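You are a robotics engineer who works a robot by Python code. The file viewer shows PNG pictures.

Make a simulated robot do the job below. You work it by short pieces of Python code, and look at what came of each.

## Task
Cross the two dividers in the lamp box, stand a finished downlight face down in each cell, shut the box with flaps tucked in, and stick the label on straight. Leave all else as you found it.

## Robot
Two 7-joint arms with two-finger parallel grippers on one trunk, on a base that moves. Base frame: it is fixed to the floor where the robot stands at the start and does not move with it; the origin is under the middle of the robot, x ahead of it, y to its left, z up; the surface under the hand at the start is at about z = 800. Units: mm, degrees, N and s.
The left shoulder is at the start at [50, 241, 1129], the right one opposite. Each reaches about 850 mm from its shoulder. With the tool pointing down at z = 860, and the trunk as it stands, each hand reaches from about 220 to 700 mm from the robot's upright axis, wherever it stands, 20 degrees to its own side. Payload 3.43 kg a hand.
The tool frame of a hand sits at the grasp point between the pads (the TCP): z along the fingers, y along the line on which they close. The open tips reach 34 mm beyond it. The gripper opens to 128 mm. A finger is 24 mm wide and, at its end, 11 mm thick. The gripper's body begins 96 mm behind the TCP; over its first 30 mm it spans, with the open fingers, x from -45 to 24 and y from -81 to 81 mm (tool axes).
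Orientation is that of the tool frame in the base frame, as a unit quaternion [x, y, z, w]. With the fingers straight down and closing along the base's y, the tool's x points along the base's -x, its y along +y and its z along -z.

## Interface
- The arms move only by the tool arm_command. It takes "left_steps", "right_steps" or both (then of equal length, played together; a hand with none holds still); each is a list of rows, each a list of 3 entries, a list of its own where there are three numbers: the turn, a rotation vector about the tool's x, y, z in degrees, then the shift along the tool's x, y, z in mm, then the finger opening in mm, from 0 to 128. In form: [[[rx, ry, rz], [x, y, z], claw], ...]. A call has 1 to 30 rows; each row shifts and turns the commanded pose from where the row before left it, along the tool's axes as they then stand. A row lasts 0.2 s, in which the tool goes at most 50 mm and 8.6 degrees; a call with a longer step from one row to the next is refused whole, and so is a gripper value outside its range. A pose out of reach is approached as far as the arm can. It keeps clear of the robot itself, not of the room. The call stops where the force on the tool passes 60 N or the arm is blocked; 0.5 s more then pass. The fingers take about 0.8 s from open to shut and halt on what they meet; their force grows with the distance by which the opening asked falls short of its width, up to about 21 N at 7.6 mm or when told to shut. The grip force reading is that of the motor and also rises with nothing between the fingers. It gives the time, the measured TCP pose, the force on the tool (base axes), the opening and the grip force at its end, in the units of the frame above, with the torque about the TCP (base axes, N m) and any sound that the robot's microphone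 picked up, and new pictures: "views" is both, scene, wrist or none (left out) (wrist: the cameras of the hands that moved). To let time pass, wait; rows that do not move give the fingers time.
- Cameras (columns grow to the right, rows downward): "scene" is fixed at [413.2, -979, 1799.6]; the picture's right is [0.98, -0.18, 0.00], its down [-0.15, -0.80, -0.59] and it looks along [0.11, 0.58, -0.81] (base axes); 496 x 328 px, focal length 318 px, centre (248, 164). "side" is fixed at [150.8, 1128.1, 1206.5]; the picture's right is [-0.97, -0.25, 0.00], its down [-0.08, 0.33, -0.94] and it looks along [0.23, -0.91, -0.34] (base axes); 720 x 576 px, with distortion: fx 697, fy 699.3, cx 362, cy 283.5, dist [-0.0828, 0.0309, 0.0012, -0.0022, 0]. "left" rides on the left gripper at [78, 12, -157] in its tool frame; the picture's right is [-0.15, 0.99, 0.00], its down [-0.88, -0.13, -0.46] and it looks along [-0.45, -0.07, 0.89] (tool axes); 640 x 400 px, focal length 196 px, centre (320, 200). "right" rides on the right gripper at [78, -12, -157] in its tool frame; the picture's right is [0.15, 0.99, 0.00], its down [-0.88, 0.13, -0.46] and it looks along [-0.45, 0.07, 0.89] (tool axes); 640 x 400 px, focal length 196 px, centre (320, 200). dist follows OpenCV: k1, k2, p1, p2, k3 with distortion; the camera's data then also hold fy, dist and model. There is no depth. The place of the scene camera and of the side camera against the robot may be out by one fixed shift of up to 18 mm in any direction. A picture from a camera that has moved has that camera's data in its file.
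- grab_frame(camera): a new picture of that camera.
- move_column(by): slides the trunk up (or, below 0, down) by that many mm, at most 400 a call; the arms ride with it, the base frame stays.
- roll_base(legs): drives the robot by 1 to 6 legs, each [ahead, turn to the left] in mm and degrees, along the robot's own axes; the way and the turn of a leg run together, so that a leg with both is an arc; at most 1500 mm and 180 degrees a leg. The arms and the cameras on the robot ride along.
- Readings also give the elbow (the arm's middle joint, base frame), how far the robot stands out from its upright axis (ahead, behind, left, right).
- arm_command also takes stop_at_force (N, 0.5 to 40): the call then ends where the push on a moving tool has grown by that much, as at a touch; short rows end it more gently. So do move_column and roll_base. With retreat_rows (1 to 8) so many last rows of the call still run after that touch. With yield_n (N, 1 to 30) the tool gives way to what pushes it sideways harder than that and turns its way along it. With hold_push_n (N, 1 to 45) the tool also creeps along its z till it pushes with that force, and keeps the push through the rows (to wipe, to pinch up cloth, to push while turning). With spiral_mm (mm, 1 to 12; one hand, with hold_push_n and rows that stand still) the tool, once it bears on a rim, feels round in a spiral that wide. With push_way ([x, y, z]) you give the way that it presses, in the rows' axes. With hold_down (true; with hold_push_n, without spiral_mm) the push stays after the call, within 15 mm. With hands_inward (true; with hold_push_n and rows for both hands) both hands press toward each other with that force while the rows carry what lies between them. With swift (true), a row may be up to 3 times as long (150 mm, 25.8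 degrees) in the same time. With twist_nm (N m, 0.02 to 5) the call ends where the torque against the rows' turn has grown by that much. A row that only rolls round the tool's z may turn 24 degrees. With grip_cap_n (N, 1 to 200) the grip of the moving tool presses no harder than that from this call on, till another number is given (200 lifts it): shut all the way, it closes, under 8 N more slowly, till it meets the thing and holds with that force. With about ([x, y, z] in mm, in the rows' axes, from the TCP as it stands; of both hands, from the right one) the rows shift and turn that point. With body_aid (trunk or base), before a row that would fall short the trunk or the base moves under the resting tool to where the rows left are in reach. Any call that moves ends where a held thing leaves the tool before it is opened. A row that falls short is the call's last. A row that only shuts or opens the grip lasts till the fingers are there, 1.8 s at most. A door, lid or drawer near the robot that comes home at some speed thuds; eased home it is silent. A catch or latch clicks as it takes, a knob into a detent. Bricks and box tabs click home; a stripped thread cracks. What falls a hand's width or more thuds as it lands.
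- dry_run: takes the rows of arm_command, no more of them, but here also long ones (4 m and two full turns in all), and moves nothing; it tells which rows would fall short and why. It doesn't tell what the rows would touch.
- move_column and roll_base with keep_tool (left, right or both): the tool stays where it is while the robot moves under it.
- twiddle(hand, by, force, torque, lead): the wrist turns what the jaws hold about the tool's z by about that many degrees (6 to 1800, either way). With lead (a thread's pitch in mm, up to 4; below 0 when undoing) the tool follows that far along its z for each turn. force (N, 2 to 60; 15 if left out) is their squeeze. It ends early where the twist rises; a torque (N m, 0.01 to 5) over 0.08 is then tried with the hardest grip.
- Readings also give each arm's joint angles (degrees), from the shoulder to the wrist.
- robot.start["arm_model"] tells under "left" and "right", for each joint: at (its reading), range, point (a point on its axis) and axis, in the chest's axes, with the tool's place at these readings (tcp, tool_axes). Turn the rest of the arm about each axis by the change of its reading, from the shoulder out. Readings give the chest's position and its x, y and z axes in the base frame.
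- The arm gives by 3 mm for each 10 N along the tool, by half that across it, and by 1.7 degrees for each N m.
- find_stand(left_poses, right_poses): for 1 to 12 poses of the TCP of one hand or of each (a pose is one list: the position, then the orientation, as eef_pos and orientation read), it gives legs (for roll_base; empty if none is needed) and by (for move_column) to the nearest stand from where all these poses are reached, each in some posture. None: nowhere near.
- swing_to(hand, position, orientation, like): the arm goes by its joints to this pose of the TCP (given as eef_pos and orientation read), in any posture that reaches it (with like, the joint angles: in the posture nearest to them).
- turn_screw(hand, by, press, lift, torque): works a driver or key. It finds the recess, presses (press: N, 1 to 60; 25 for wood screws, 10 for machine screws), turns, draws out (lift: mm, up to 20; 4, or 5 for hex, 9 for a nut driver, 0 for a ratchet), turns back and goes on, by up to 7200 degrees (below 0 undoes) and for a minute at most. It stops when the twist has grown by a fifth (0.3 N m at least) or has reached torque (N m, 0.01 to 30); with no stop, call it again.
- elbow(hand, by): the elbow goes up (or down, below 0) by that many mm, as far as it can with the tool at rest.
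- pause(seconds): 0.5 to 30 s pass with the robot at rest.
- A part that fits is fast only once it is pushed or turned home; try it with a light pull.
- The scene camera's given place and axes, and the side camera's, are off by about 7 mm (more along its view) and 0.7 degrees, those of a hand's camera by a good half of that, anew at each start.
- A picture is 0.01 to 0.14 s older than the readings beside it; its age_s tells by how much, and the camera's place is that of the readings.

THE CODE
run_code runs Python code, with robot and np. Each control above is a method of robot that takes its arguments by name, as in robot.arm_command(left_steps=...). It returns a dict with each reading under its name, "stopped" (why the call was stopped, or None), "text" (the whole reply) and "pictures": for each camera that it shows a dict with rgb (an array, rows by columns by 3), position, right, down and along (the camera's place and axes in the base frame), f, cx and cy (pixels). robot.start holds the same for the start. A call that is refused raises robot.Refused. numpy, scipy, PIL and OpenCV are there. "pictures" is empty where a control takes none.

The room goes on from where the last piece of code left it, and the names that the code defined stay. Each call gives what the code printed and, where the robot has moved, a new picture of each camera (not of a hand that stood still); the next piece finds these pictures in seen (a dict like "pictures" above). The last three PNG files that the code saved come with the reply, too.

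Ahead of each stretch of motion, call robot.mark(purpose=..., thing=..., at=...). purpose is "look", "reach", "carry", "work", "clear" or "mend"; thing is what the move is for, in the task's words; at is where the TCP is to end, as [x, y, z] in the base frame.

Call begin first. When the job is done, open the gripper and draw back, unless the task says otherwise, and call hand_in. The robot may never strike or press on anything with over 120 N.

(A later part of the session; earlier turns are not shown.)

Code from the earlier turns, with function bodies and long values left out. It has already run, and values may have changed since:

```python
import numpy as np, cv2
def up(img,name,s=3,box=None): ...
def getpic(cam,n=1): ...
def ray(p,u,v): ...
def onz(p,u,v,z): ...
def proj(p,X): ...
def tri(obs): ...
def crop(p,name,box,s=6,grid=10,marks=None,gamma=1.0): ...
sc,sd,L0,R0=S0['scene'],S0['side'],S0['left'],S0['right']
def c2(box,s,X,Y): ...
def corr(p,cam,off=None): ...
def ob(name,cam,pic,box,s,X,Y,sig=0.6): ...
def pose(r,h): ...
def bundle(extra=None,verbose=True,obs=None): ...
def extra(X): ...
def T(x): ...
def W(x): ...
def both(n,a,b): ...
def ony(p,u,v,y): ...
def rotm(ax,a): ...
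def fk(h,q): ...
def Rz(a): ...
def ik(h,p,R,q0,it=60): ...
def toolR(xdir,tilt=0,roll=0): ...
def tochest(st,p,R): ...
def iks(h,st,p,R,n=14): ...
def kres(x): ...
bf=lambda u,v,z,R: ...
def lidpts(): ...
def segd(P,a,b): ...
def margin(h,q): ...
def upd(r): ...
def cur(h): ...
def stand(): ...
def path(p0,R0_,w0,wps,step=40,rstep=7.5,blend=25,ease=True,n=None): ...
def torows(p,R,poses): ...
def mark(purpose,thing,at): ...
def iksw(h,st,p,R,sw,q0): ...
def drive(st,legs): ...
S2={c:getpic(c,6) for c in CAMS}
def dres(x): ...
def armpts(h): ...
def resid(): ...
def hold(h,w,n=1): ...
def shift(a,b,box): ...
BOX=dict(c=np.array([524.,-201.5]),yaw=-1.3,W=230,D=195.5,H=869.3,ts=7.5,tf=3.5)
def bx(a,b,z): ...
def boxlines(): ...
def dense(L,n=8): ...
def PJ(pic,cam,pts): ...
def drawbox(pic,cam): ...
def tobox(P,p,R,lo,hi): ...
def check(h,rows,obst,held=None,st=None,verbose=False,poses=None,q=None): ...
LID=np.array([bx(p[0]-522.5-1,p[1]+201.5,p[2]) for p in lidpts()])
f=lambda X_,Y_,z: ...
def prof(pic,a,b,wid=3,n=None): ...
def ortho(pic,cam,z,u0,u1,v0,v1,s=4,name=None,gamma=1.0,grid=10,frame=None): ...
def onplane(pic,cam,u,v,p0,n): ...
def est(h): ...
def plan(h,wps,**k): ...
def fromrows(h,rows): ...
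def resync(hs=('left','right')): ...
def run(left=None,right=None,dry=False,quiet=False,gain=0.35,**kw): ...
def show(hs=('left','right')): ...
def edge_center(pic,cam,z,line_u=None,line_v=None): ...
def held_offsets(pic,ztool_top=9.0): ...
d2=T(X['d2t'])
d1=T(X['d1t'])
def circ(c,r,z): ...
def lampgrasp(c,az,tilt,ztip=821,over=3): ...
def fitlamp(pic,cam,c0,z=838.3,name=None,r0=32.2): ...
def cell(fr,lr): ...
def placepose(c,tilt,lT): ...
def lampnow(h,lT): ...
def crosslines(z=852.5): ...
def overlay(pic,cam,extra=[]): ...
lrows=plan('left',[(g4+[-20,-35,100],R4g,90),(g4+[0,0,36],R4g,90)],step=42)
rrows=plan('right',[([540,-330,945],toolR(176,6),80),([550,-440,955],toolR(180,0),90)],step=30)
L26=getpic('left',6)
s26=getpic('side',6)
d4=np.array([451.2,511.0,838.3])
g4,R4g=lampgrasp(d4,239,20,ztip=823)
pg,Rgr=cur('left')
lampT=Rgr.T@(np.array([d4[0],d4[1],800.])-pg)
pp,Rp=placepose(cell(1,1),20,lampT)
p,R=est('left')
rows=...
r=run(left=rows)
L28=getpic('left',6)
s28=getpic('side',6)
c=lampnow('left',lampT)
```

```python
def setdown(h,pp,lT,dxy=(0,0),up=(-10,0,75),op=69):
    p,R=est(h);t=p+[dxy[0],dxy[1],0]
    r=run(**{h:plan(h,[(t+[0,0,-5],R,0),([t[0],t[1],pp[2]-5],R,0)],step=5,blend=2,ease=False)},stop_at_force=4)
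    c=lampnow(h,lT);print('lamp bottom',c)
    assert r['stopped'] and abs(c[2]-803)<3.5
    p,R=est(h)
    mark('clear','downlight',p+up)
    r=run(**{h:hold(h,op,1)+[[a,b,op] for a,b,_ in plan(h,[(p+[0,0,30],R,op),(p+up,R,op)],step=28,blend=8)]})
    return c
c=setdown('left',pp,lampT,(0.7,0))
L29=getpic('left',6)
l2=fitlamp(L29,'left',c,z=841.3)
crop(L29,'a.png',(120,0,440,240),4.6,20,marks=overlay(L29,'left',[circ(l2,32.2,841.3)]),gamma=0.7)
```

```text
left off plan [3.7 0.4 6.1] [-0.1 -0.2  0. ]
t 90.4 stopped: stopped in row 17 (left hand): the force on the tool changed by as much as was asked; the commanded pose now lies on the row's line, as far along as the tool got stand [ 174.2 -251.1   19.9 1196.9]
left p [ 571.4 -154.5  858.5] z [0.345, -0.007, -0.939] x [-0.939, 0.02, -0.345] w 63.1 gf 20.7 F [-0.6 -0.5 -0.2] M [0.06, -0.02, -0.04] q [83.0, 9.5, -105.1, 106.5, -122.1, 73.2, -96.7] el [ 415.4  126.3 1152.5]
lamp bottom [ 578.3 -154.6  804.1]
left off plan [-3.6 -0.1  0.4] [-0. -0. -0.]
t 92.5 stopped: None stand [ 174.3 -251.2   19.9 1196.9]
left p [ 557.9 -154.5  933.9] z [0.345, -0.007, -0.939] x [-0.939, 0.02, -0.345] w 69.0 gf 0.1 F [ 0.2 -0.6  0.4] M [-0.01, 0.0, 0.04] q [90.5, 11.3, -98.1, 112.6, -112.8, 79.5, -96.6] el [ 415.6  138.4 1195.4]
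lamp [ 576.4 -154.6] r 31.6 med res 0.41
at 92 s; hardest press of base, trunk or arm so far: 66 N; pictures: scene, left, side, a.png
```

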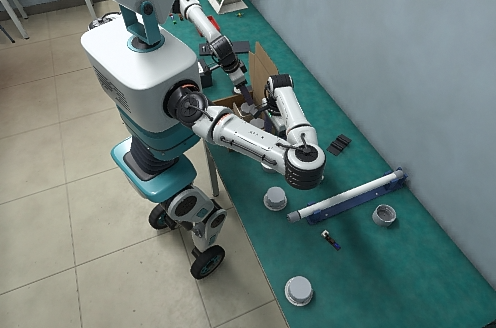

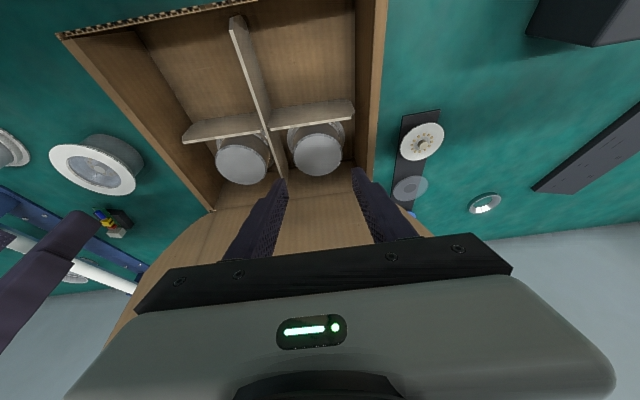

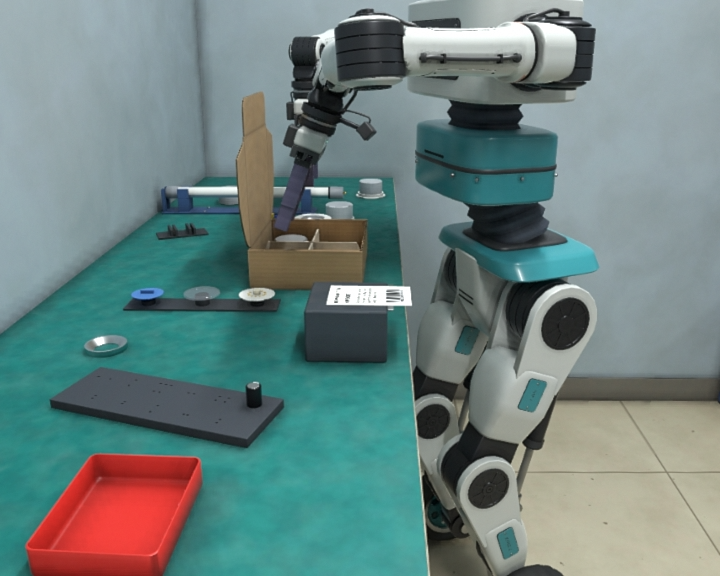

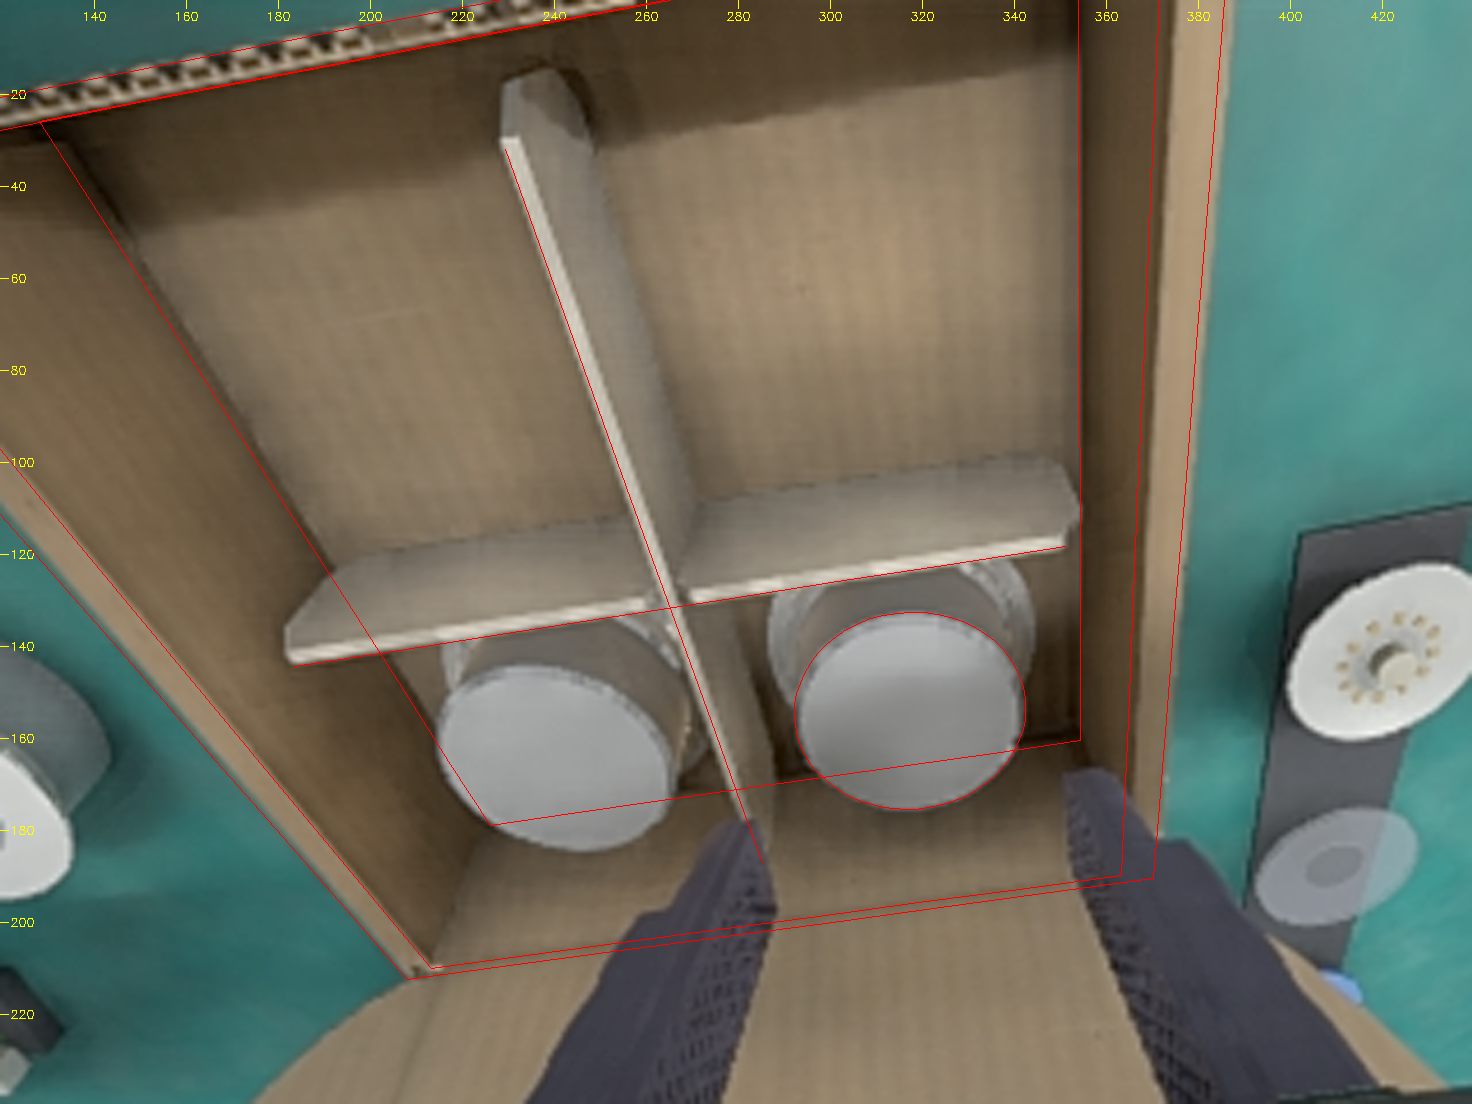

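```python
HA=95.9;HZ=869.5;CB=102.8
def lidf(phi):
    a=np.radians(phi);Rb_=Rz(BOX['yaw'])
    return bx(HA,0,HZ),Rb_@[-np.cos(a),0,np.sin(a)],Rb_@[-np.sin(a),0,-np.cos(a)],Rb_@[0,1.,0]
def flappose(sg,phi,th,s=174,w=40):
    H,es,ew,eb=lidf(phi);t=np.radians(th);f=sg*np.cos(t)*eb+np.sin(t)*ew
    z=-es;x=-f;return H+s*es+sg*CB*eb+w*f,np.stack([x,np.cross(z,x),z],1)
def horiz(yaw,pitch,camleft=True):
    a,b=np.radians([yaw,pitch]);z=np.array([np.cos(a)*np.cos(b),np.sin(a)*np.cos(b),-np.sin(b)]);x=np.array([-np.sin(a),np.cos(a),0])*(1 if camleft else -1)
    return np.stack([x,np.cross(z,x),z],1)
SB=(42,-274.5,0,1196)
qL=[95,40,-100,60,-80,100,-50];qR=[95,40,-100,60,-80,100,-50]
for phi,t in[(90,0),(90,50),(90,96),(70,96),(55,93),(48,91),(35,91)]:
    qL,e,el=iksw('left',SB,*flappose(1,phi,t),25,qL);qR,e2,el2=iksw('right',SB,*flappose(-1,phi,t),25,qR)
    print(phi,t,qL.round(),round(e,1),el.round(),'|',qR.round(),round(e2,1),el2.round())
for n,c,az,tl in[('d2',d2,170,12),('d1',d1,135,18),('FL',cell(-1,1),178.7,12),('FR',cell(-1,-1),178.7,18)]:
    q,e,el=iksw('right',SB,*lampgrasp(c,az,tl),10,[95,50,-100,90,-90,70,-100]);print(n,q.round(),round(e,1),el.round())
for cl in(True,False):
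  for n,p,R in[('label',[346,187,873],horiz(-40,0,cl)),('onbox',[460,-160,895],horiz(-40,15,cl))]:
    sol=iks('left',SB,np.array(p,float),R,30);sol.sort(key=lambda s:-margin('left',s[0]))
    print(n,cl,[(s[0].round(),s[1].round()) for s in sol[:3]])
```

```text
90 0 [ 113.   25. -117.   64.  -64.   85.  -59.] 0.0 [ 361.   82. 1299.] | [ 109.    8. -111.   56.  -64.   86.  -46.] 0.0 [ 387. -541. 1291.]
90 50 [ 116.   28. -118.   74.  -64.   83.   -2.] 0.0 [ 350.   98. 1309.] | [ 111.   10. -111.   66.  -64.   84.   11.] 0.0 [ 382. -552. 1301.]
90 96 [ 115.   26. -116.   77.  -64.   82.   48.] 0.0 [ 355.   86. 1311.] | [ 111.    6. -109.   64.  -64.   85.   60.] 0.0 [ 385. -532. 1299.]
70 96 [ 123.   40. -121.  115.  -90.   65.   77.] 0.0 [ 308.  151. 1323.] | [ 114.   16. -109.  103.  -90.   72.   93.] 0.0 [ 371. -584. 1314.]
55 93 [ 120.   44. -126.  135. -122.   65.  101.] 0.0 [ 300.  170. 1304.] | [ 111.   15. -111.  121. -115.   77.  115.] 0.0 [ 379. -577. 1296.]
48 91 [ 115.   44. -129.  141. -140.   71.  110.] 0.0 [ 309.  170. 1285.] | [ 107.   12. -114.  126. -126.   83.  124.] 0.0 [ 388. -561. 1280.]
35 91 [ 112.   25. -147.  144. -164.   85.  141.] 7.3 [ 364.   88. 1285.] | [  99.    2. -124.  129. -145.   98.  139.] 0.0 [ 401. -512. 1232.]
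d2 [  86.   62. -106.  112. -111.   67. -114.] 0.0 [ 251. -782. 1178.]
d1 [ 122.   97. -140.   98. -111.   61. -125.] 0.0 [  81. -825. 1171.]
FL [  86.  -11. -106.   76. -103.   74.  -88.] 0.0 [ 392. -439. 1168.]
FR [  87.    8. -108.  101. -116.   75.  -79.] 0.0 [ 401. -538. 1172.]
label True [(array([  12.,   87.,  -89.,   78., -132.,  -86.,  105.]), array([ 100.,  275., 1160.])), (array([  26.,   87., -104.,   78.,   49.,   86.,  -76.]), array([ 104.,  275., 1161.])), (array([  49.,   86., -130.,   78.,   52.,   88.,  -77.]), array([ 112.,  275., 1162.]))]
onbox True [(array([-13.,  46., -27., 127.,  20., -15., -78.]), array([ 59., 184., 976.])), (array([  3.,  59., -49., 127., -34., -17., -15.]), array([ 115.,  225., 1025.])), (array([  78.,   57., -136.,  127.,  -59.,  -48.,   36.]), array([ 266.,  219., 1145.]))]
label False [(array([-33.,  85., -40.,  78.,  44.,  83., 107.]), array([  84.,  275., 1155.])), (array([-30.,  28.,  43.,  78., 133., -85., -14.]), array([-29., 126., 958.])), (array([  38.,   86., -117.,   78., -130.,  -87.,  -76.]), array([ 108.,  275., 1161.]))]
onbox False [(array([ 27.,  65., -76., 127., 128.,  26.,  11.]), array([ 164.,  239., 1065.])), (array([-16.,  41., -22., 127.,  34., -17.,  85.]), array([ 44., 166., 963.])), (array([-19.,  35., -17., 127.,  45., -21.,  70.]), array([ 28., 142., 948.]))]
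at 92 s; hardest press of base, trunk or arm so far: 66 N; pictures: none, as the robot has not moved
```

```python
print('floor shade',T(onz(corr(S2['right'],'right'),112,186,0)))
st=stand();legs=[[-135,-19.9]]
worst={}
for u,v,h_ in drive(st,legs):
    for h in('left','right'):
        for i,(a,b,rad) in enumerate(armpts(h)):
            f=lambda a:Rz(h_)@a+[u,v,st[3]]
            d=segd(LID,f(a),f(b))-rad;worst[h,i]=min(worst.get((h,i),1e9),round(d))
print(worst,(u,v,h_))
assert min(worst.values())>20
g2,R2g=lampgrasp(d2,172,12,ztip=823)
mark('reach','downlight',g2)
r=upd(robot.roll_base(legs=legs));resync();show()
R30=getpic('right',6)
d2b=fitlamp(R30,'right',d2,name='a.png');print(d2)
```

```text
floor shade [-1185.1   217.1     0. ]
{('left', 0): 205, ('left', 1): 98, ('left', 2): 55, ('left', 3): 73, ('left', 4): 43, ('left', 5): 38, ('left', 6): 101, ('right', 0): 320, ('right', 1): 142, ('right', 2): 80, ('right', 3): 59, ('right', 4): 162, ('right', 5): 70, ('right', 6): 126} (np.float64(42.02006657161078), np.float64(-274.36842833584075), -4.440892098500626e-16)
t 94.3 stopped: None stand [  43.  -275.3    0.5 1195.8]
left p [ 438.4 -315.1  933.7] z [0.321, -0.122, -0.939] x [-0.877, 0.336, -0.344] w 69.0 gf 0.0 F [-0.5  0.1 -0.4] M [-0.02, 0.0, 0.01] q [90.4, 11.2, -98.2, 112.4, -112.8, 79.4, -96.7] el [ 400.     8.3 1198.2]
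right p [ 332.3 -579.2  955.6] z [-0.003, -0.003, -1.0] x [-0.94, 0.34, 0.002] w 90.2 gf 0.2 F [-0.2 -0.4 -0.1] M [-0.01, 0.0, -0.01] q [119.5, 81.8, -122.1, 140.0, -89.6, 85.3, -102.7] el [ 155.8 -819.7 1216.6]
lamp [ 497.5 -580.6] r 32.0 med res 0.59
[ 495.6 -579.   839.1]
at 94 s; hardest press of base, trunk or arm so far: 66 N; pictures: scene, right, left, side, a.png
```

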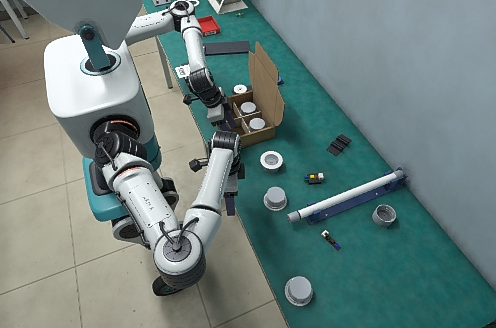

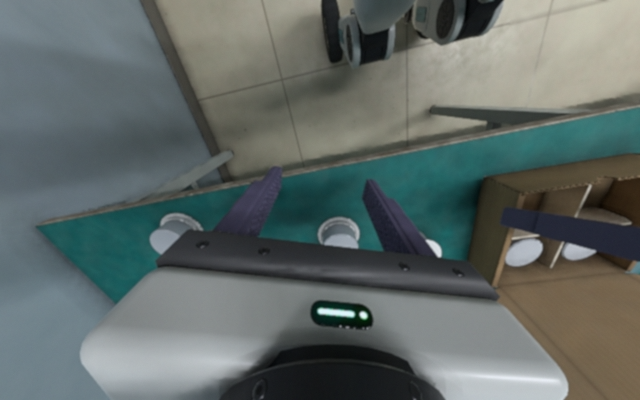

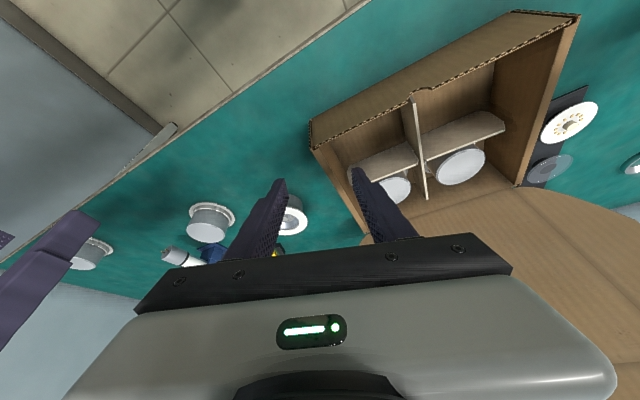

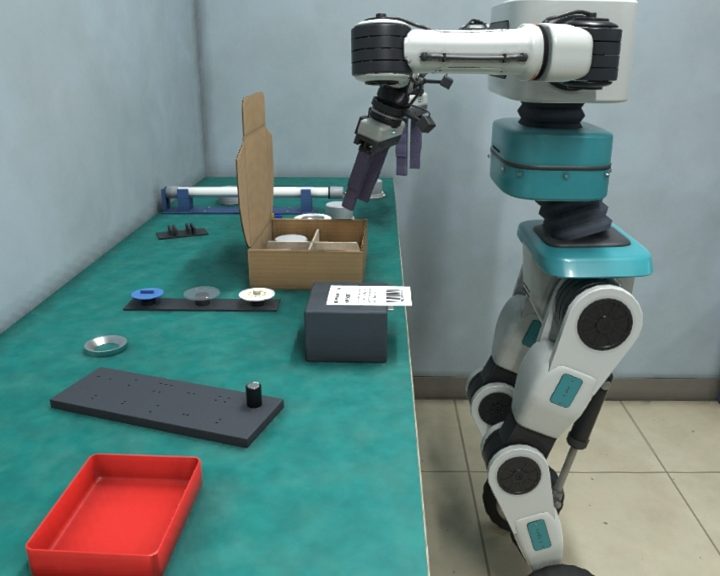

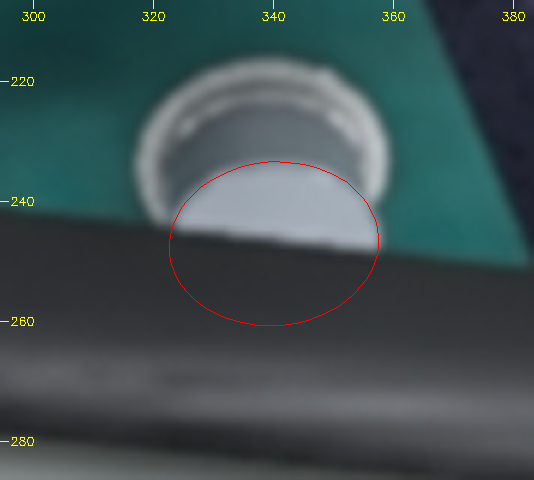

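```python
d2=np.array([496.,-579.5,838.3])
g2,R2g=lampgrasp(d2,175,14,ztip=823)
pf,Rf=flappose(1,90,0)
lrows=plan('left',[([445,-220,1000],toolR(185,14),50),([520,-70,1090],toolR(235,4),36),(pf+[0,0,52],Rf,30)],step=40)
rrows=plan('right',[(g2+[-25,0,75],R2g,90),(g2+[0,0,36],R2g,90)],step=35)
check('left',lrows,LID);check('right',rrows,LID);d=run(left=lrows,right=rrows,dry=True)
```

```text
{'upper': (223, 0), 'elbow': (205, 0), 'fore': (169, 16), 'wrist': (99, 14), 'body': (67, 12), 'back': (83, 13), 'cam': (113, 14), 'fing': (10, 14), 'ikerr': (0, 16), 'jm': (11, 11)}
{'upper': (505, 6), 'elbow': (523, 6), 'fore': (245, 6), 'wrist': (220, 6), 'body': (180, 6), 'back': (218, 6), 'cam': (240, 6), 'fing': (186, 6), 'ikerr': (0, 6), 'jm': (6, 0)}
dry 17 every row is in reach
at 94 s; hardest press of base, trunk or arm so far: 66 N; pictures: scene, side
```

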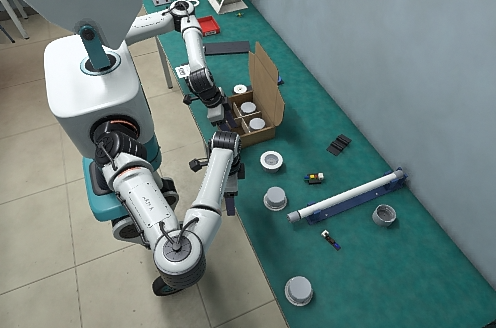

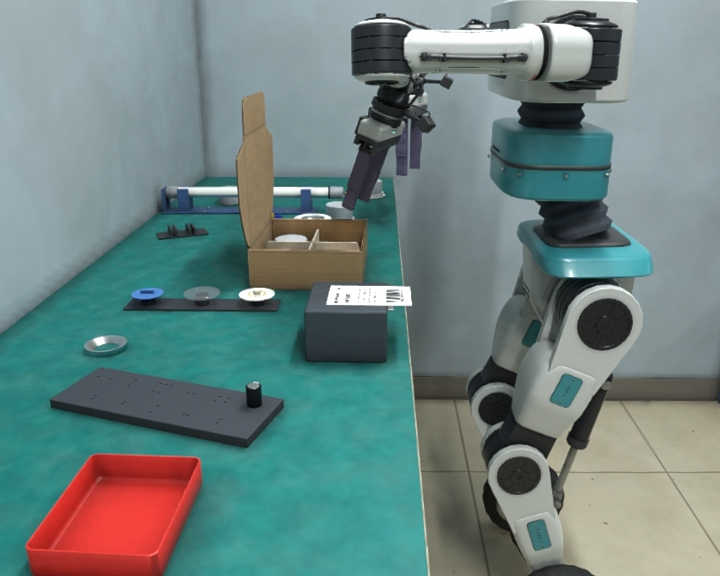

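```python
lrows=plan('left',[([445,-220,1000],toolR(185,14),50),([520,-70,1095],toolR(235,4),36),(pf+[0,0,56],Rf,30)],step=40)
r=run(left=lrows,right=rrows)
R31=getpic('right',6);L31=getpic('left',6)
d2b=fitlamp(R31,'right',d2,z=839,name='a.png')
crop(L31,'b.png',(120,0,520,260),3.6,20)
```

```text
left off plan [-1.   0.2  0.3] [ 0.1 -0.2  0. ]
right off plan [ 0.8  0.3 -0.9] [-0.3 -0.1 -0. ]
t 98.2 stopped: None stand [  43.6 -275.1    0.4 1196.6]
left p [ 623.2  -62.9 1099.8] z [0.002, 0.004, -1.0] x [-0.023, -1.0, -0.004] w 31.0 gf 0.0 F [-0.2  0.6 -0.1] M [0.02, 0.02, 0.01] q [102.7, 25.6, -86.1, 59.3, -85.0, 103.8, -56.9] el [ 372.3   85.1 1261.4]
right p [ 491.6 -578.8  891.1] z [0.243, -0.016, -0.97] x [-0.966, 0.084, -0.243] w 90.2 gf 0.0 F [-1.2  0.4 -0.2] M [0.01, -0.01, 0.0] q [105.7, 63.5, -123.8, 116.8, -105.8, 62.0, -117.5] el [ 244.8 -784.2 1229.5]
lamp [ 499.7 -580.3] r 32.4 med res 0.24
at 98 s; hardest press of base, trunk or arm so far: 66 N; pictures: scene, right, left, side, a.png, b.png
```

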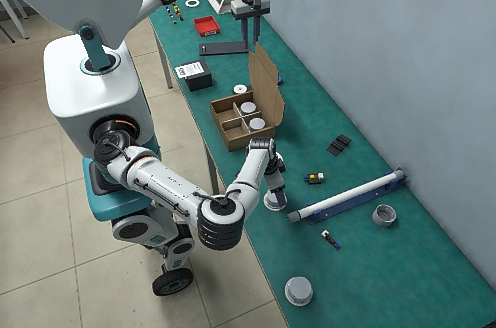

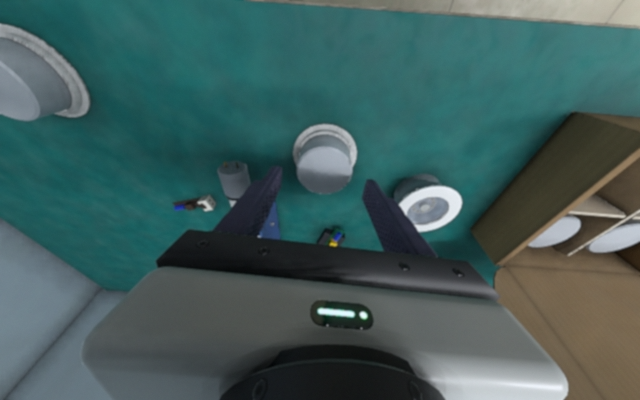

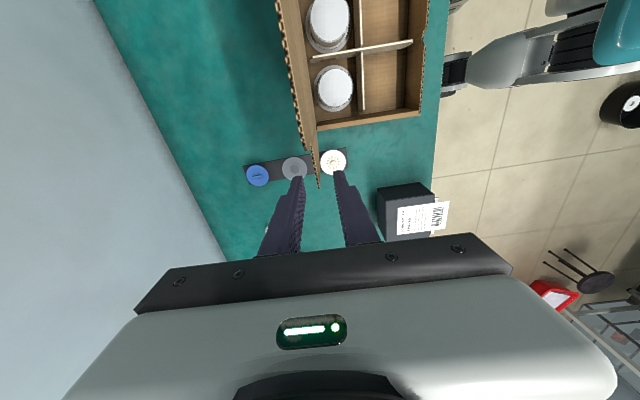

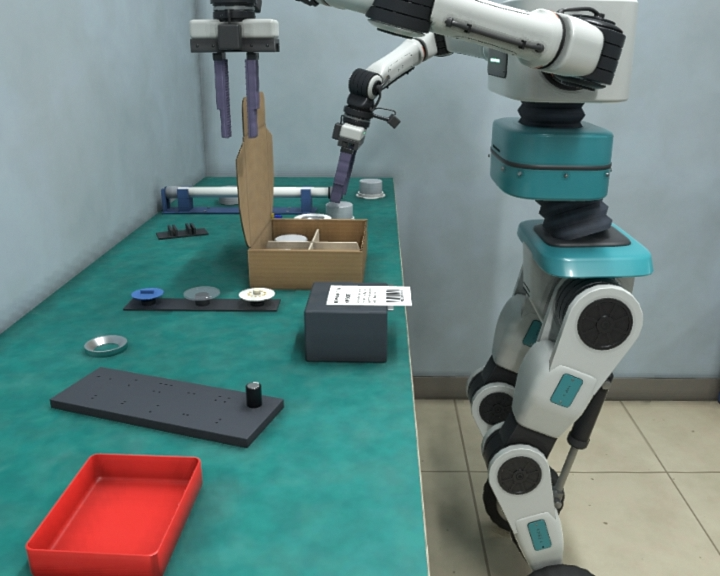

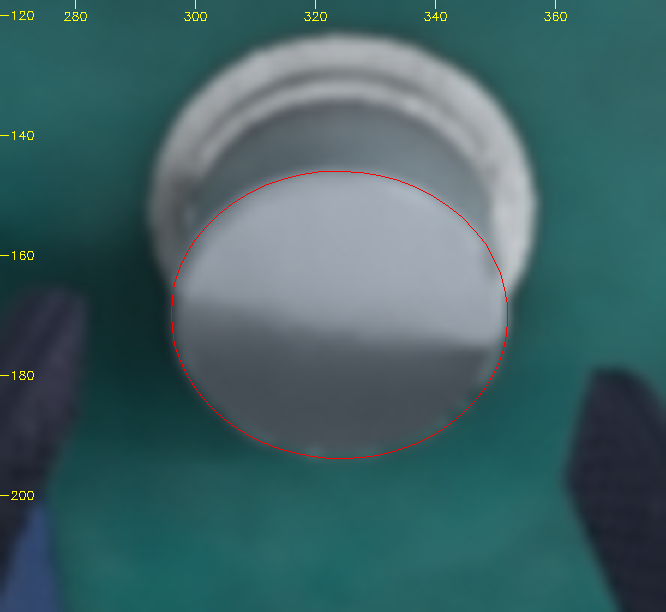

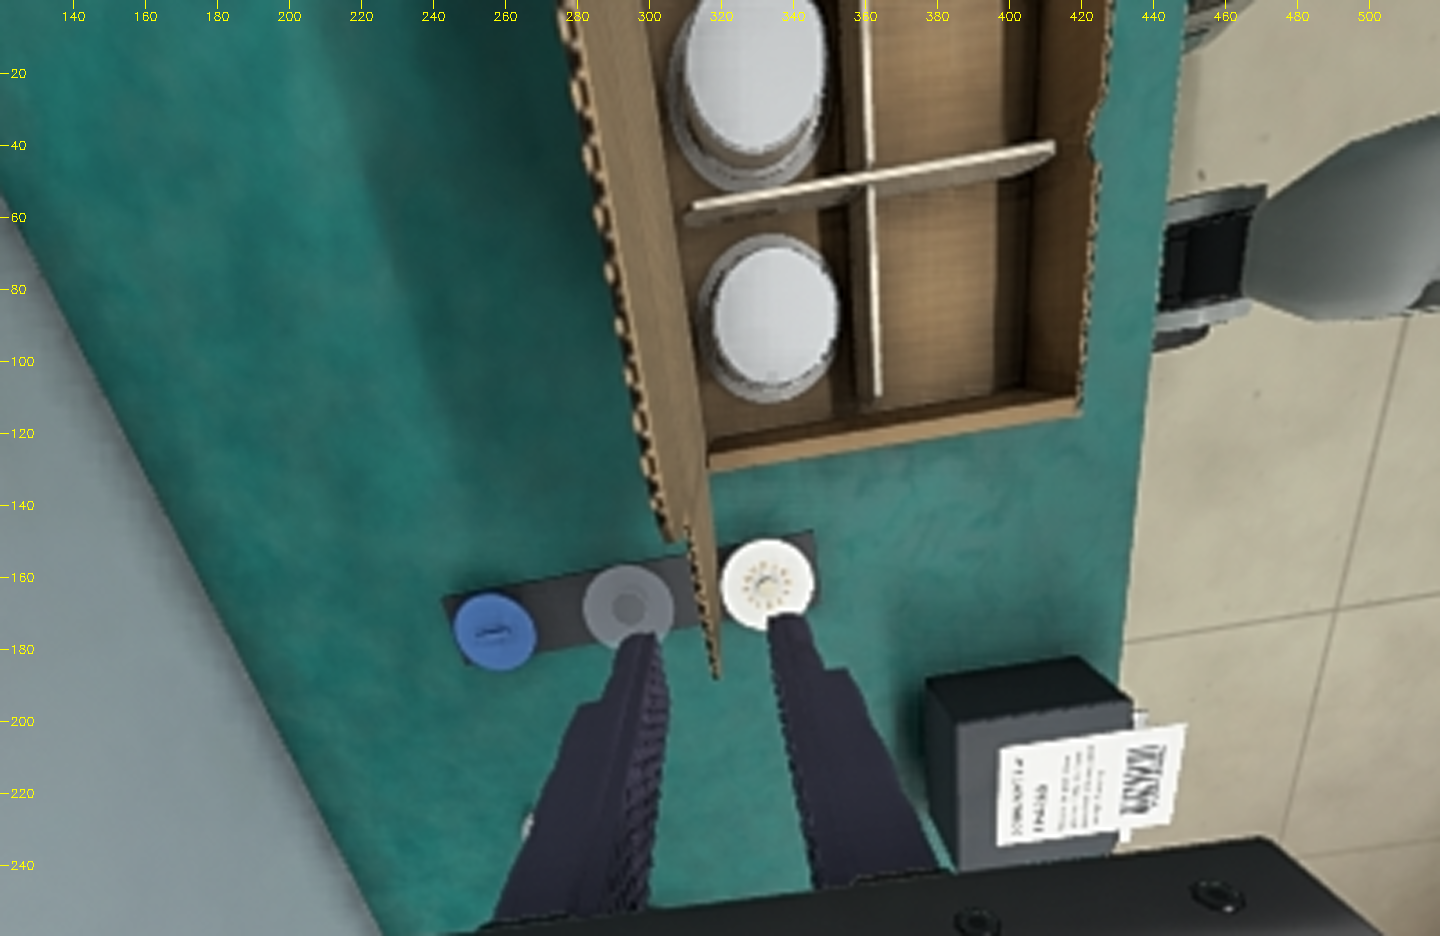

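```python
d2=np.array([498.,-580.,838.3])
g2,R2g=lampgrasp(d2,175,14,ztip=823)
mark('reach','downlight',g2)
r=run(right=plan('right',[(g2,R2g,80)],step=16)+hold('right',0,1))
R32=getpic('right',4);pg,Rgr=cur('right')
lampT=Rgr.T@(np.array([d2[0],d2[1],800.])-pg);print(lampT);lampT[1]=0
assert 58<r['right_width']<67
pp,Rp=placepose(cell(-1,1),14,lampT);print(pp)
p,R=est('right')
rows=plan('right',[(p+[0,0,35],R,0),([482,-470,942],toolR(177,14),0),([476,-230,948],Rp,0),(pp+[0,0,76],Rp,0)],step=42,blend=22)
check('right',rows,LID);d=run(right=rows,dry=True)
assert 'every row' in d['text']
mark('carry','downlight',pp)
r=run(right=rows)
R33=getpic('right',6);s33=getpic('side',6);L33=getpic('left',6)
c=lampnow('right',lampT);print(c,cell(-1,1))
crop(R33,'a.png',(140,40,440,250),4.6,20,marks=overlay(R33,'right',[circ(c,41.5,c[2]+1)]),gamma=0.7)
crop(s33,'b.png',(235,180,380,295),8,20,marks=overlay(s33,'side',[circ(c,41.5,c[2]+1)]))
crop(L33,'c.png',(280,0,460,150),6,20,marks=overlay(L33,'left',[circ(c,41.5,c[2]+1)]))
```

```text
right off plan [ 1.  -0.7  1.9] [-0.1  0.1 -0.1]
t 100.4 stopped: None stand [  42.6 -274.4    0.4 1198.7]
right p [ 493.8 -580.3  857.9] z [0.24, -0.02, -0.971] x [-0.967, 0.083, -0.241] w 63.0 gf 20.9 F [0.3 0.2 0. ] M [-0.01, -0.02, -0.01] q [98.0, 62.1, -121.9, 114.0, -110.7, 59.0, -116.0] el [ 253.5 -779.6 1210.3]
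[ 9.9  0.6 57.2]
[ 475.7 -152.9  860.9]
{'upper': (242, 12), 'elbow': (224, 12), 'fore': (159, 8), 'wrist': (132, 7), 'body': (132, 4), 'back': (115, 5), 'cam': (174, 7), 'fing': (118, 6), 'ikerr': (0, 12), 'jm': (14, 12)}
dry 13 every row is in reach
right off plan [ 0.3 -0.8  0.2] [ 0.1 -0.1  0.1]
t 104.0 stopped: None stand [  42.3 -274.4    0.4 1196.5]
right p [ 476.  -153.6  937.1] z [0.243, -0.006, -0.97] x [-0.97, 0.022, -0.243] w 63.0 gf 20.9 F [-0.9  0.7 -2. ] M [0.02, -0.02, 0.03] q [98.5, -9.6, -104.3, 81.6, -93.7, 76.5, -86.0] el [ 397.1 -440.  1236.1]
[ 480.3 -153.8  879.2] [ 479.9 -153.   803. ]
at 104 s; hardest press of base, trunk or arm so far: 66 N; pictures: scene, right, side, a.png, b.png, c.png
```

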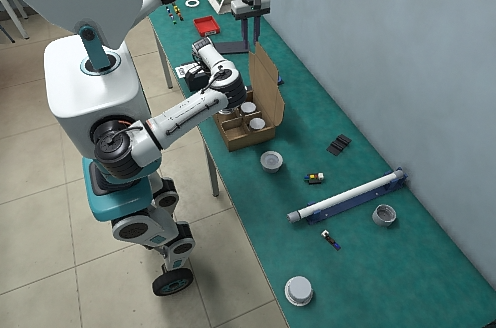

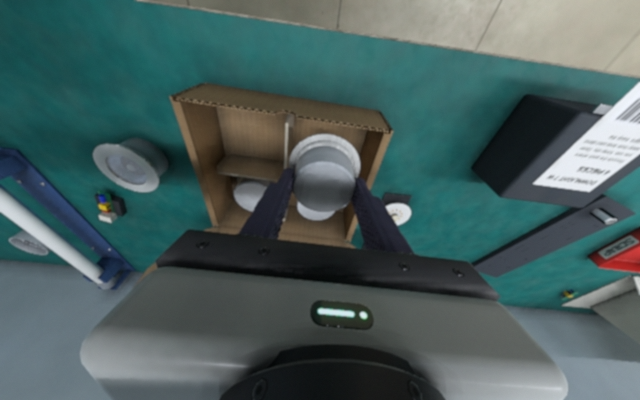

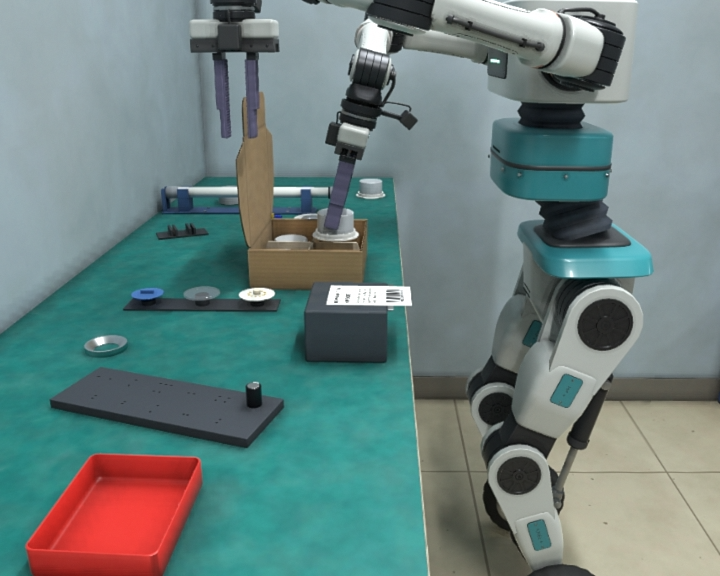

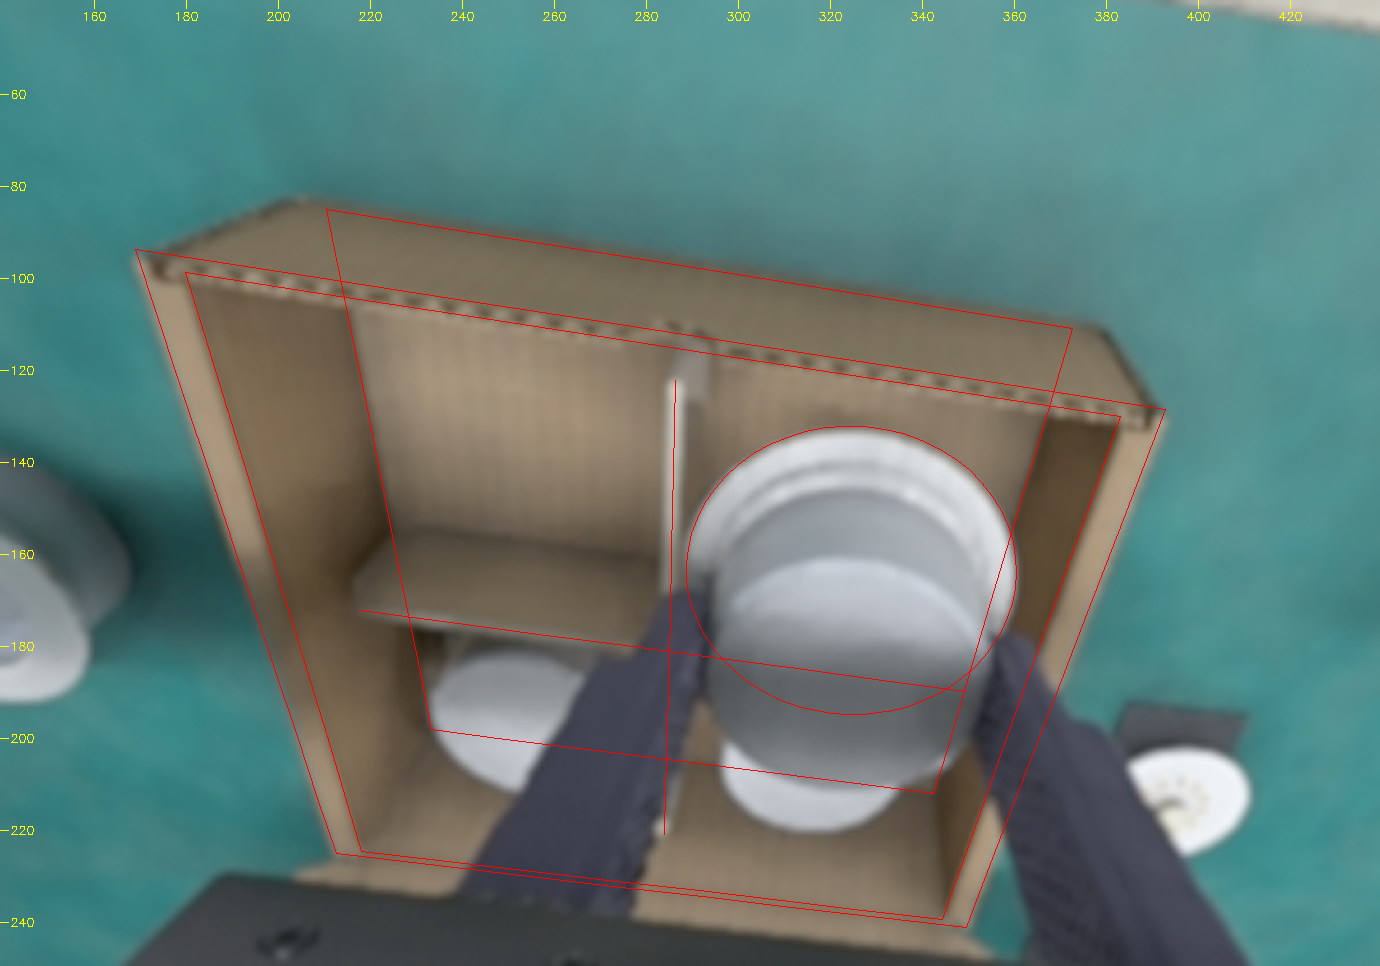

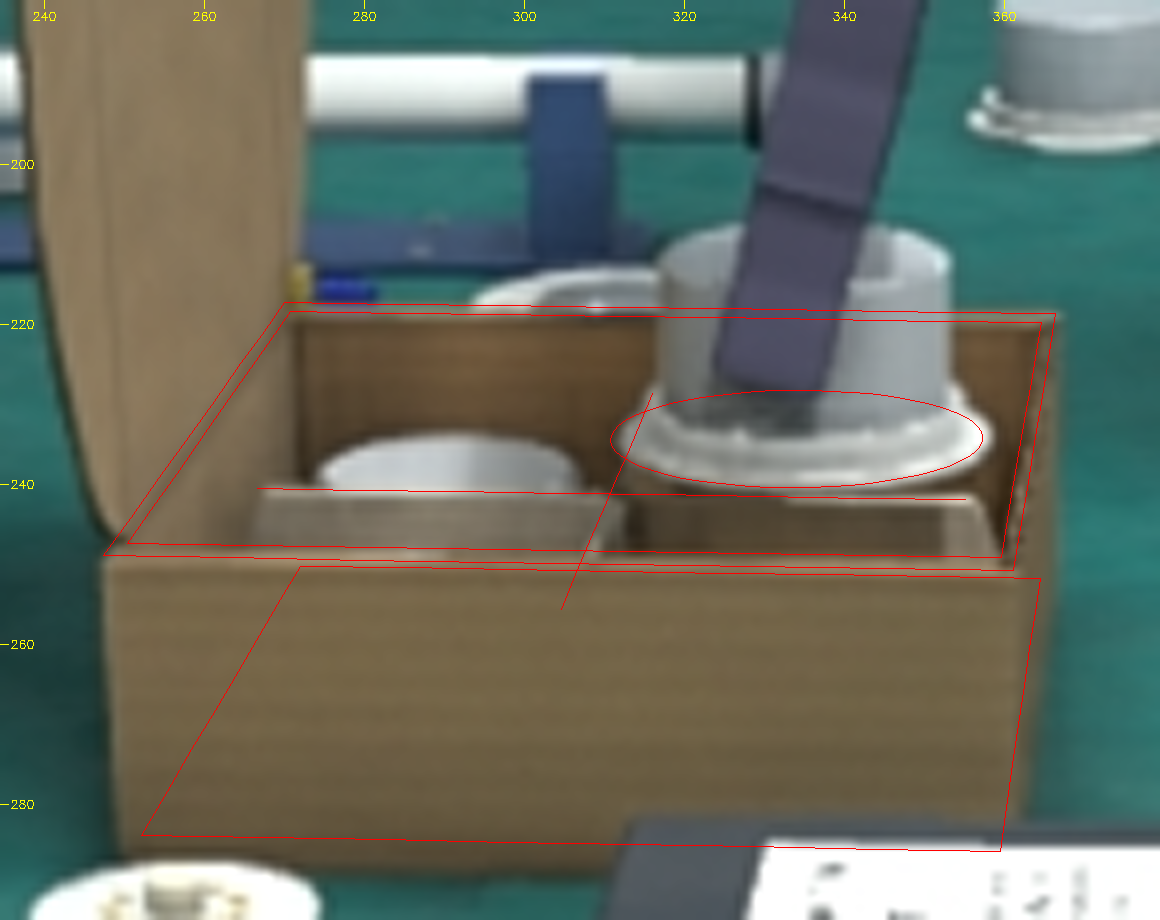

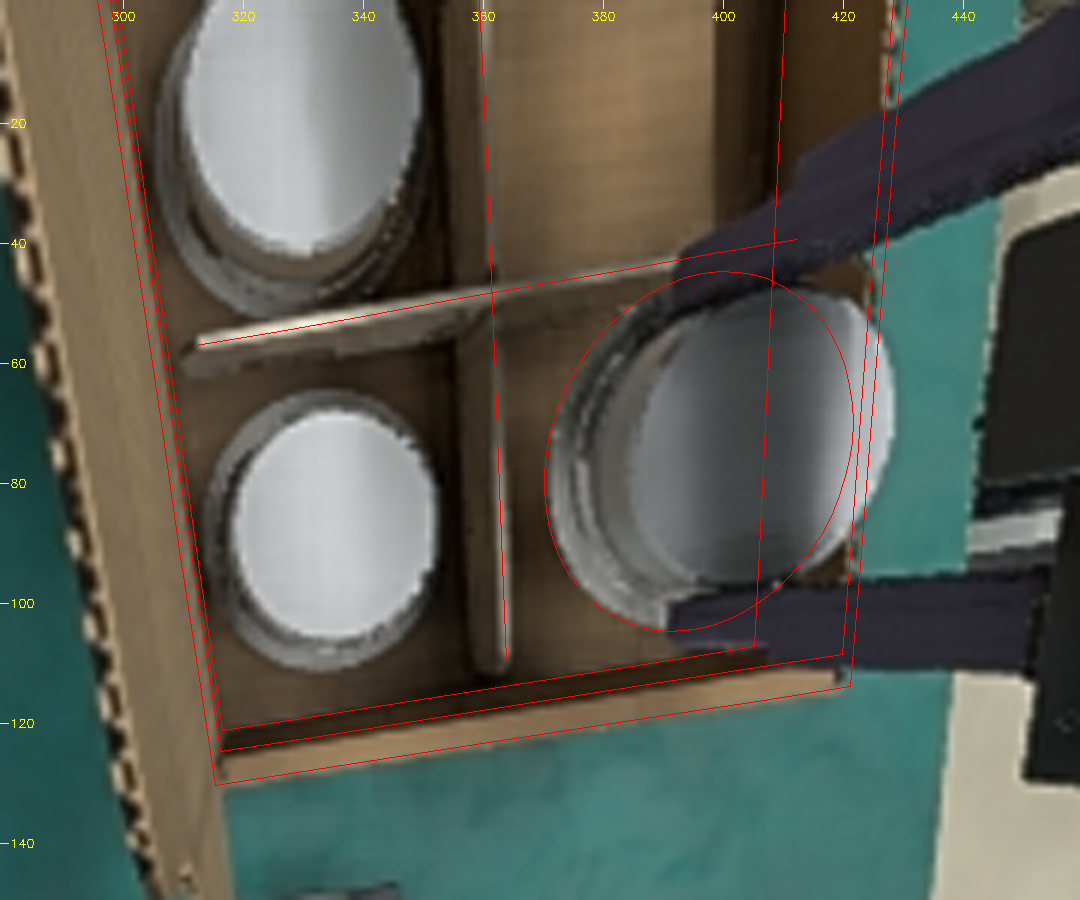

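```python
c=setdown('right',pp,lampT,(0,0.3),up=(-4,0,72))
L34=getpic('left',6)
crop(L34,'a.png',(280,0,460,150),6,20,marks=overlay(L34,'left'))
x,e=tri([(corr(sc,'scene'),289,217.5),(corr(sd,'side'),343,192)]);print('tube end',T(x),e)
d1=np.array([424.5,-884.,838.3])
g1,R1g=lampgrasp(d1,150,16,ztip=823)
rows=plan('right',[([462,-400,945],toolR(172,14),88),([430,-700,945],toolR(158,16),90),(g1+[0,20,62],R1g,90),(g1+[0,0,36],R1g,90)],step=44)
check('right',rows,LID,verbose=True);d=run(right=rows,dry=True)
```

```text
right off plan [1.6 0.7 3.5] [-0.1 -0.1  0.1]
t 108.1 stopped: stopped in row 17 (right hand): the force on the tool changed by as much as was asked; the commanded pose now lies on the row's line, as far along as the tool got stand [  42.1 -274.3    0.4 1196.5]
right p [ 477.4 -152.1  859.4] z [0.244, -0.004, -0.97] x [-0.97, 0.023, -0.244] w 63.0 gf 21.2 F [-0.4  0.4  0.4] M [0.05, 0.02, 0.07] q [90.7, -11.7, -111.1, 78.0, -99.8, 70.1, -84.4] el [ 395.1 -433.4 1192.2]
lamp bottom [ 481.7 -152.1  801.5]
right off plan [-2.   1.1 -0.4] [ 0. -0.  0.]
t 110.8 stopped: None stand [  42.2 -274.3    0.4 1196.5]
right p [ 471.4 -151.   931. ] z [0.244, -0.004, -0.97] x [-0.97, 0.023, -0.244] w 69.4 gf 0.0 F [-0.3  0.1 -0.1] M [0.0, 0.0, 0.02] q [97.9, -9.9, -104.7, 82.1, -94.4, 76.1, -85.1] el [ 394.2 -440.3 1232.7]
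tube end [ 492.  -680.4  848.6] [1.6, 1.6]
0 [ 472. -173.  932.] [  99.   -6. -105.   87.  -95.   76.  -84.] [ 397. -462. 1237.]
1 [ 470. -216.  935.] [ 100.    2. -106.   95.  -96.   75.  -82.] [ 401. -502. 1245.]
2 [ 468. -258.  937.] [ 101.    9. -107.  103.  -97.   75.  -80.] [ 399. -542. 1251.]
3 [ 466. -301.  940.] [ 103.   16. -108.  109.  -98.   74.  -80.] [ 391. -583. 1256.]
4 [ 464. -343.  942.] [ 104.   24. -110.  115.  -99.   74.  -81.] [ 378. -623. 1260.]
5 [ 462. -386.  944.] [ 105.   32. -111.  120.  -99.   74.  -83.] [ 360. -662. 1261.]
6 [ 459. -428.  945.] [ 107.   40. -113.  124. -101.   74.  -86.] [ 336. -699. 1260.]
7 [ 454. -471.  945.] [ 108.   48. -115.  127. -102.   74.  -89.] [ 306. -734. 1256.]
8 [ 450. -513.  945.] [ 110.   57. -117.  129. -104.   74.  -93.] [ 272. -764. 1250.]
9 [ 445. -556.  945.] [ 111.   66. -119.  130. -105.   74.  -99.] [ 233. -789. 1240.]
10 [ 441. -598.  945.] [ 113.   74. -121.  130. -106.   75. -105.] [ 193. -808. 1227.]
11 [ 436. -641.  945.] [ 115.   82. -121.  128. -106.   76. -112.] [ 155. -819. 1212.]
12 [ 432. -683.  945.] [ 116.   89. -121.  126. -107.   77. -119.] [ 122. -825. 1197.]
13 [ 428. -725.  941.] [ 116.   94. -121.  122. -107.   77. -126.] [  96. -826. 1185.]
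14 [ 425. -767.  934.] [ 116.   98. -121.  117. -107.   76. -133.] [  79. -825. 1176.]
15 [ 423. -809.  926.] [ 116.  100. -121.  110. -106.   75. -139.] [  68. -824. 1171.]
16 [ 420. -850.  917.] [ 116.  101. -121.  104. -105.   73. -144.] [  64. -823. 1169.]
17 [ 419. -873.  902.] [ 115.  100. -123.   99. -104.   69. -147.] [  65. -823. 1170.]
18 [ 419. -881.  892.] [ 115.  100. -125.   97. -104.   66. -149.] [  68. -824. 1171.]
{'upper': (251, 0), 'elbow': (233, 0), 'fore': (164, 0), 'wrist': (140, 0), 'body': (145, 5), 'back': (128, 1), 'cam': (184, 2), 'fing': (128, 5), 'ikerr': (0, 18), 'jm': (14, 9)}
dry 19 every row is in reach
at 111 s; hardest press of base, trunk or arm so far: 66 N; pictures: scene, right, side, a.png
```

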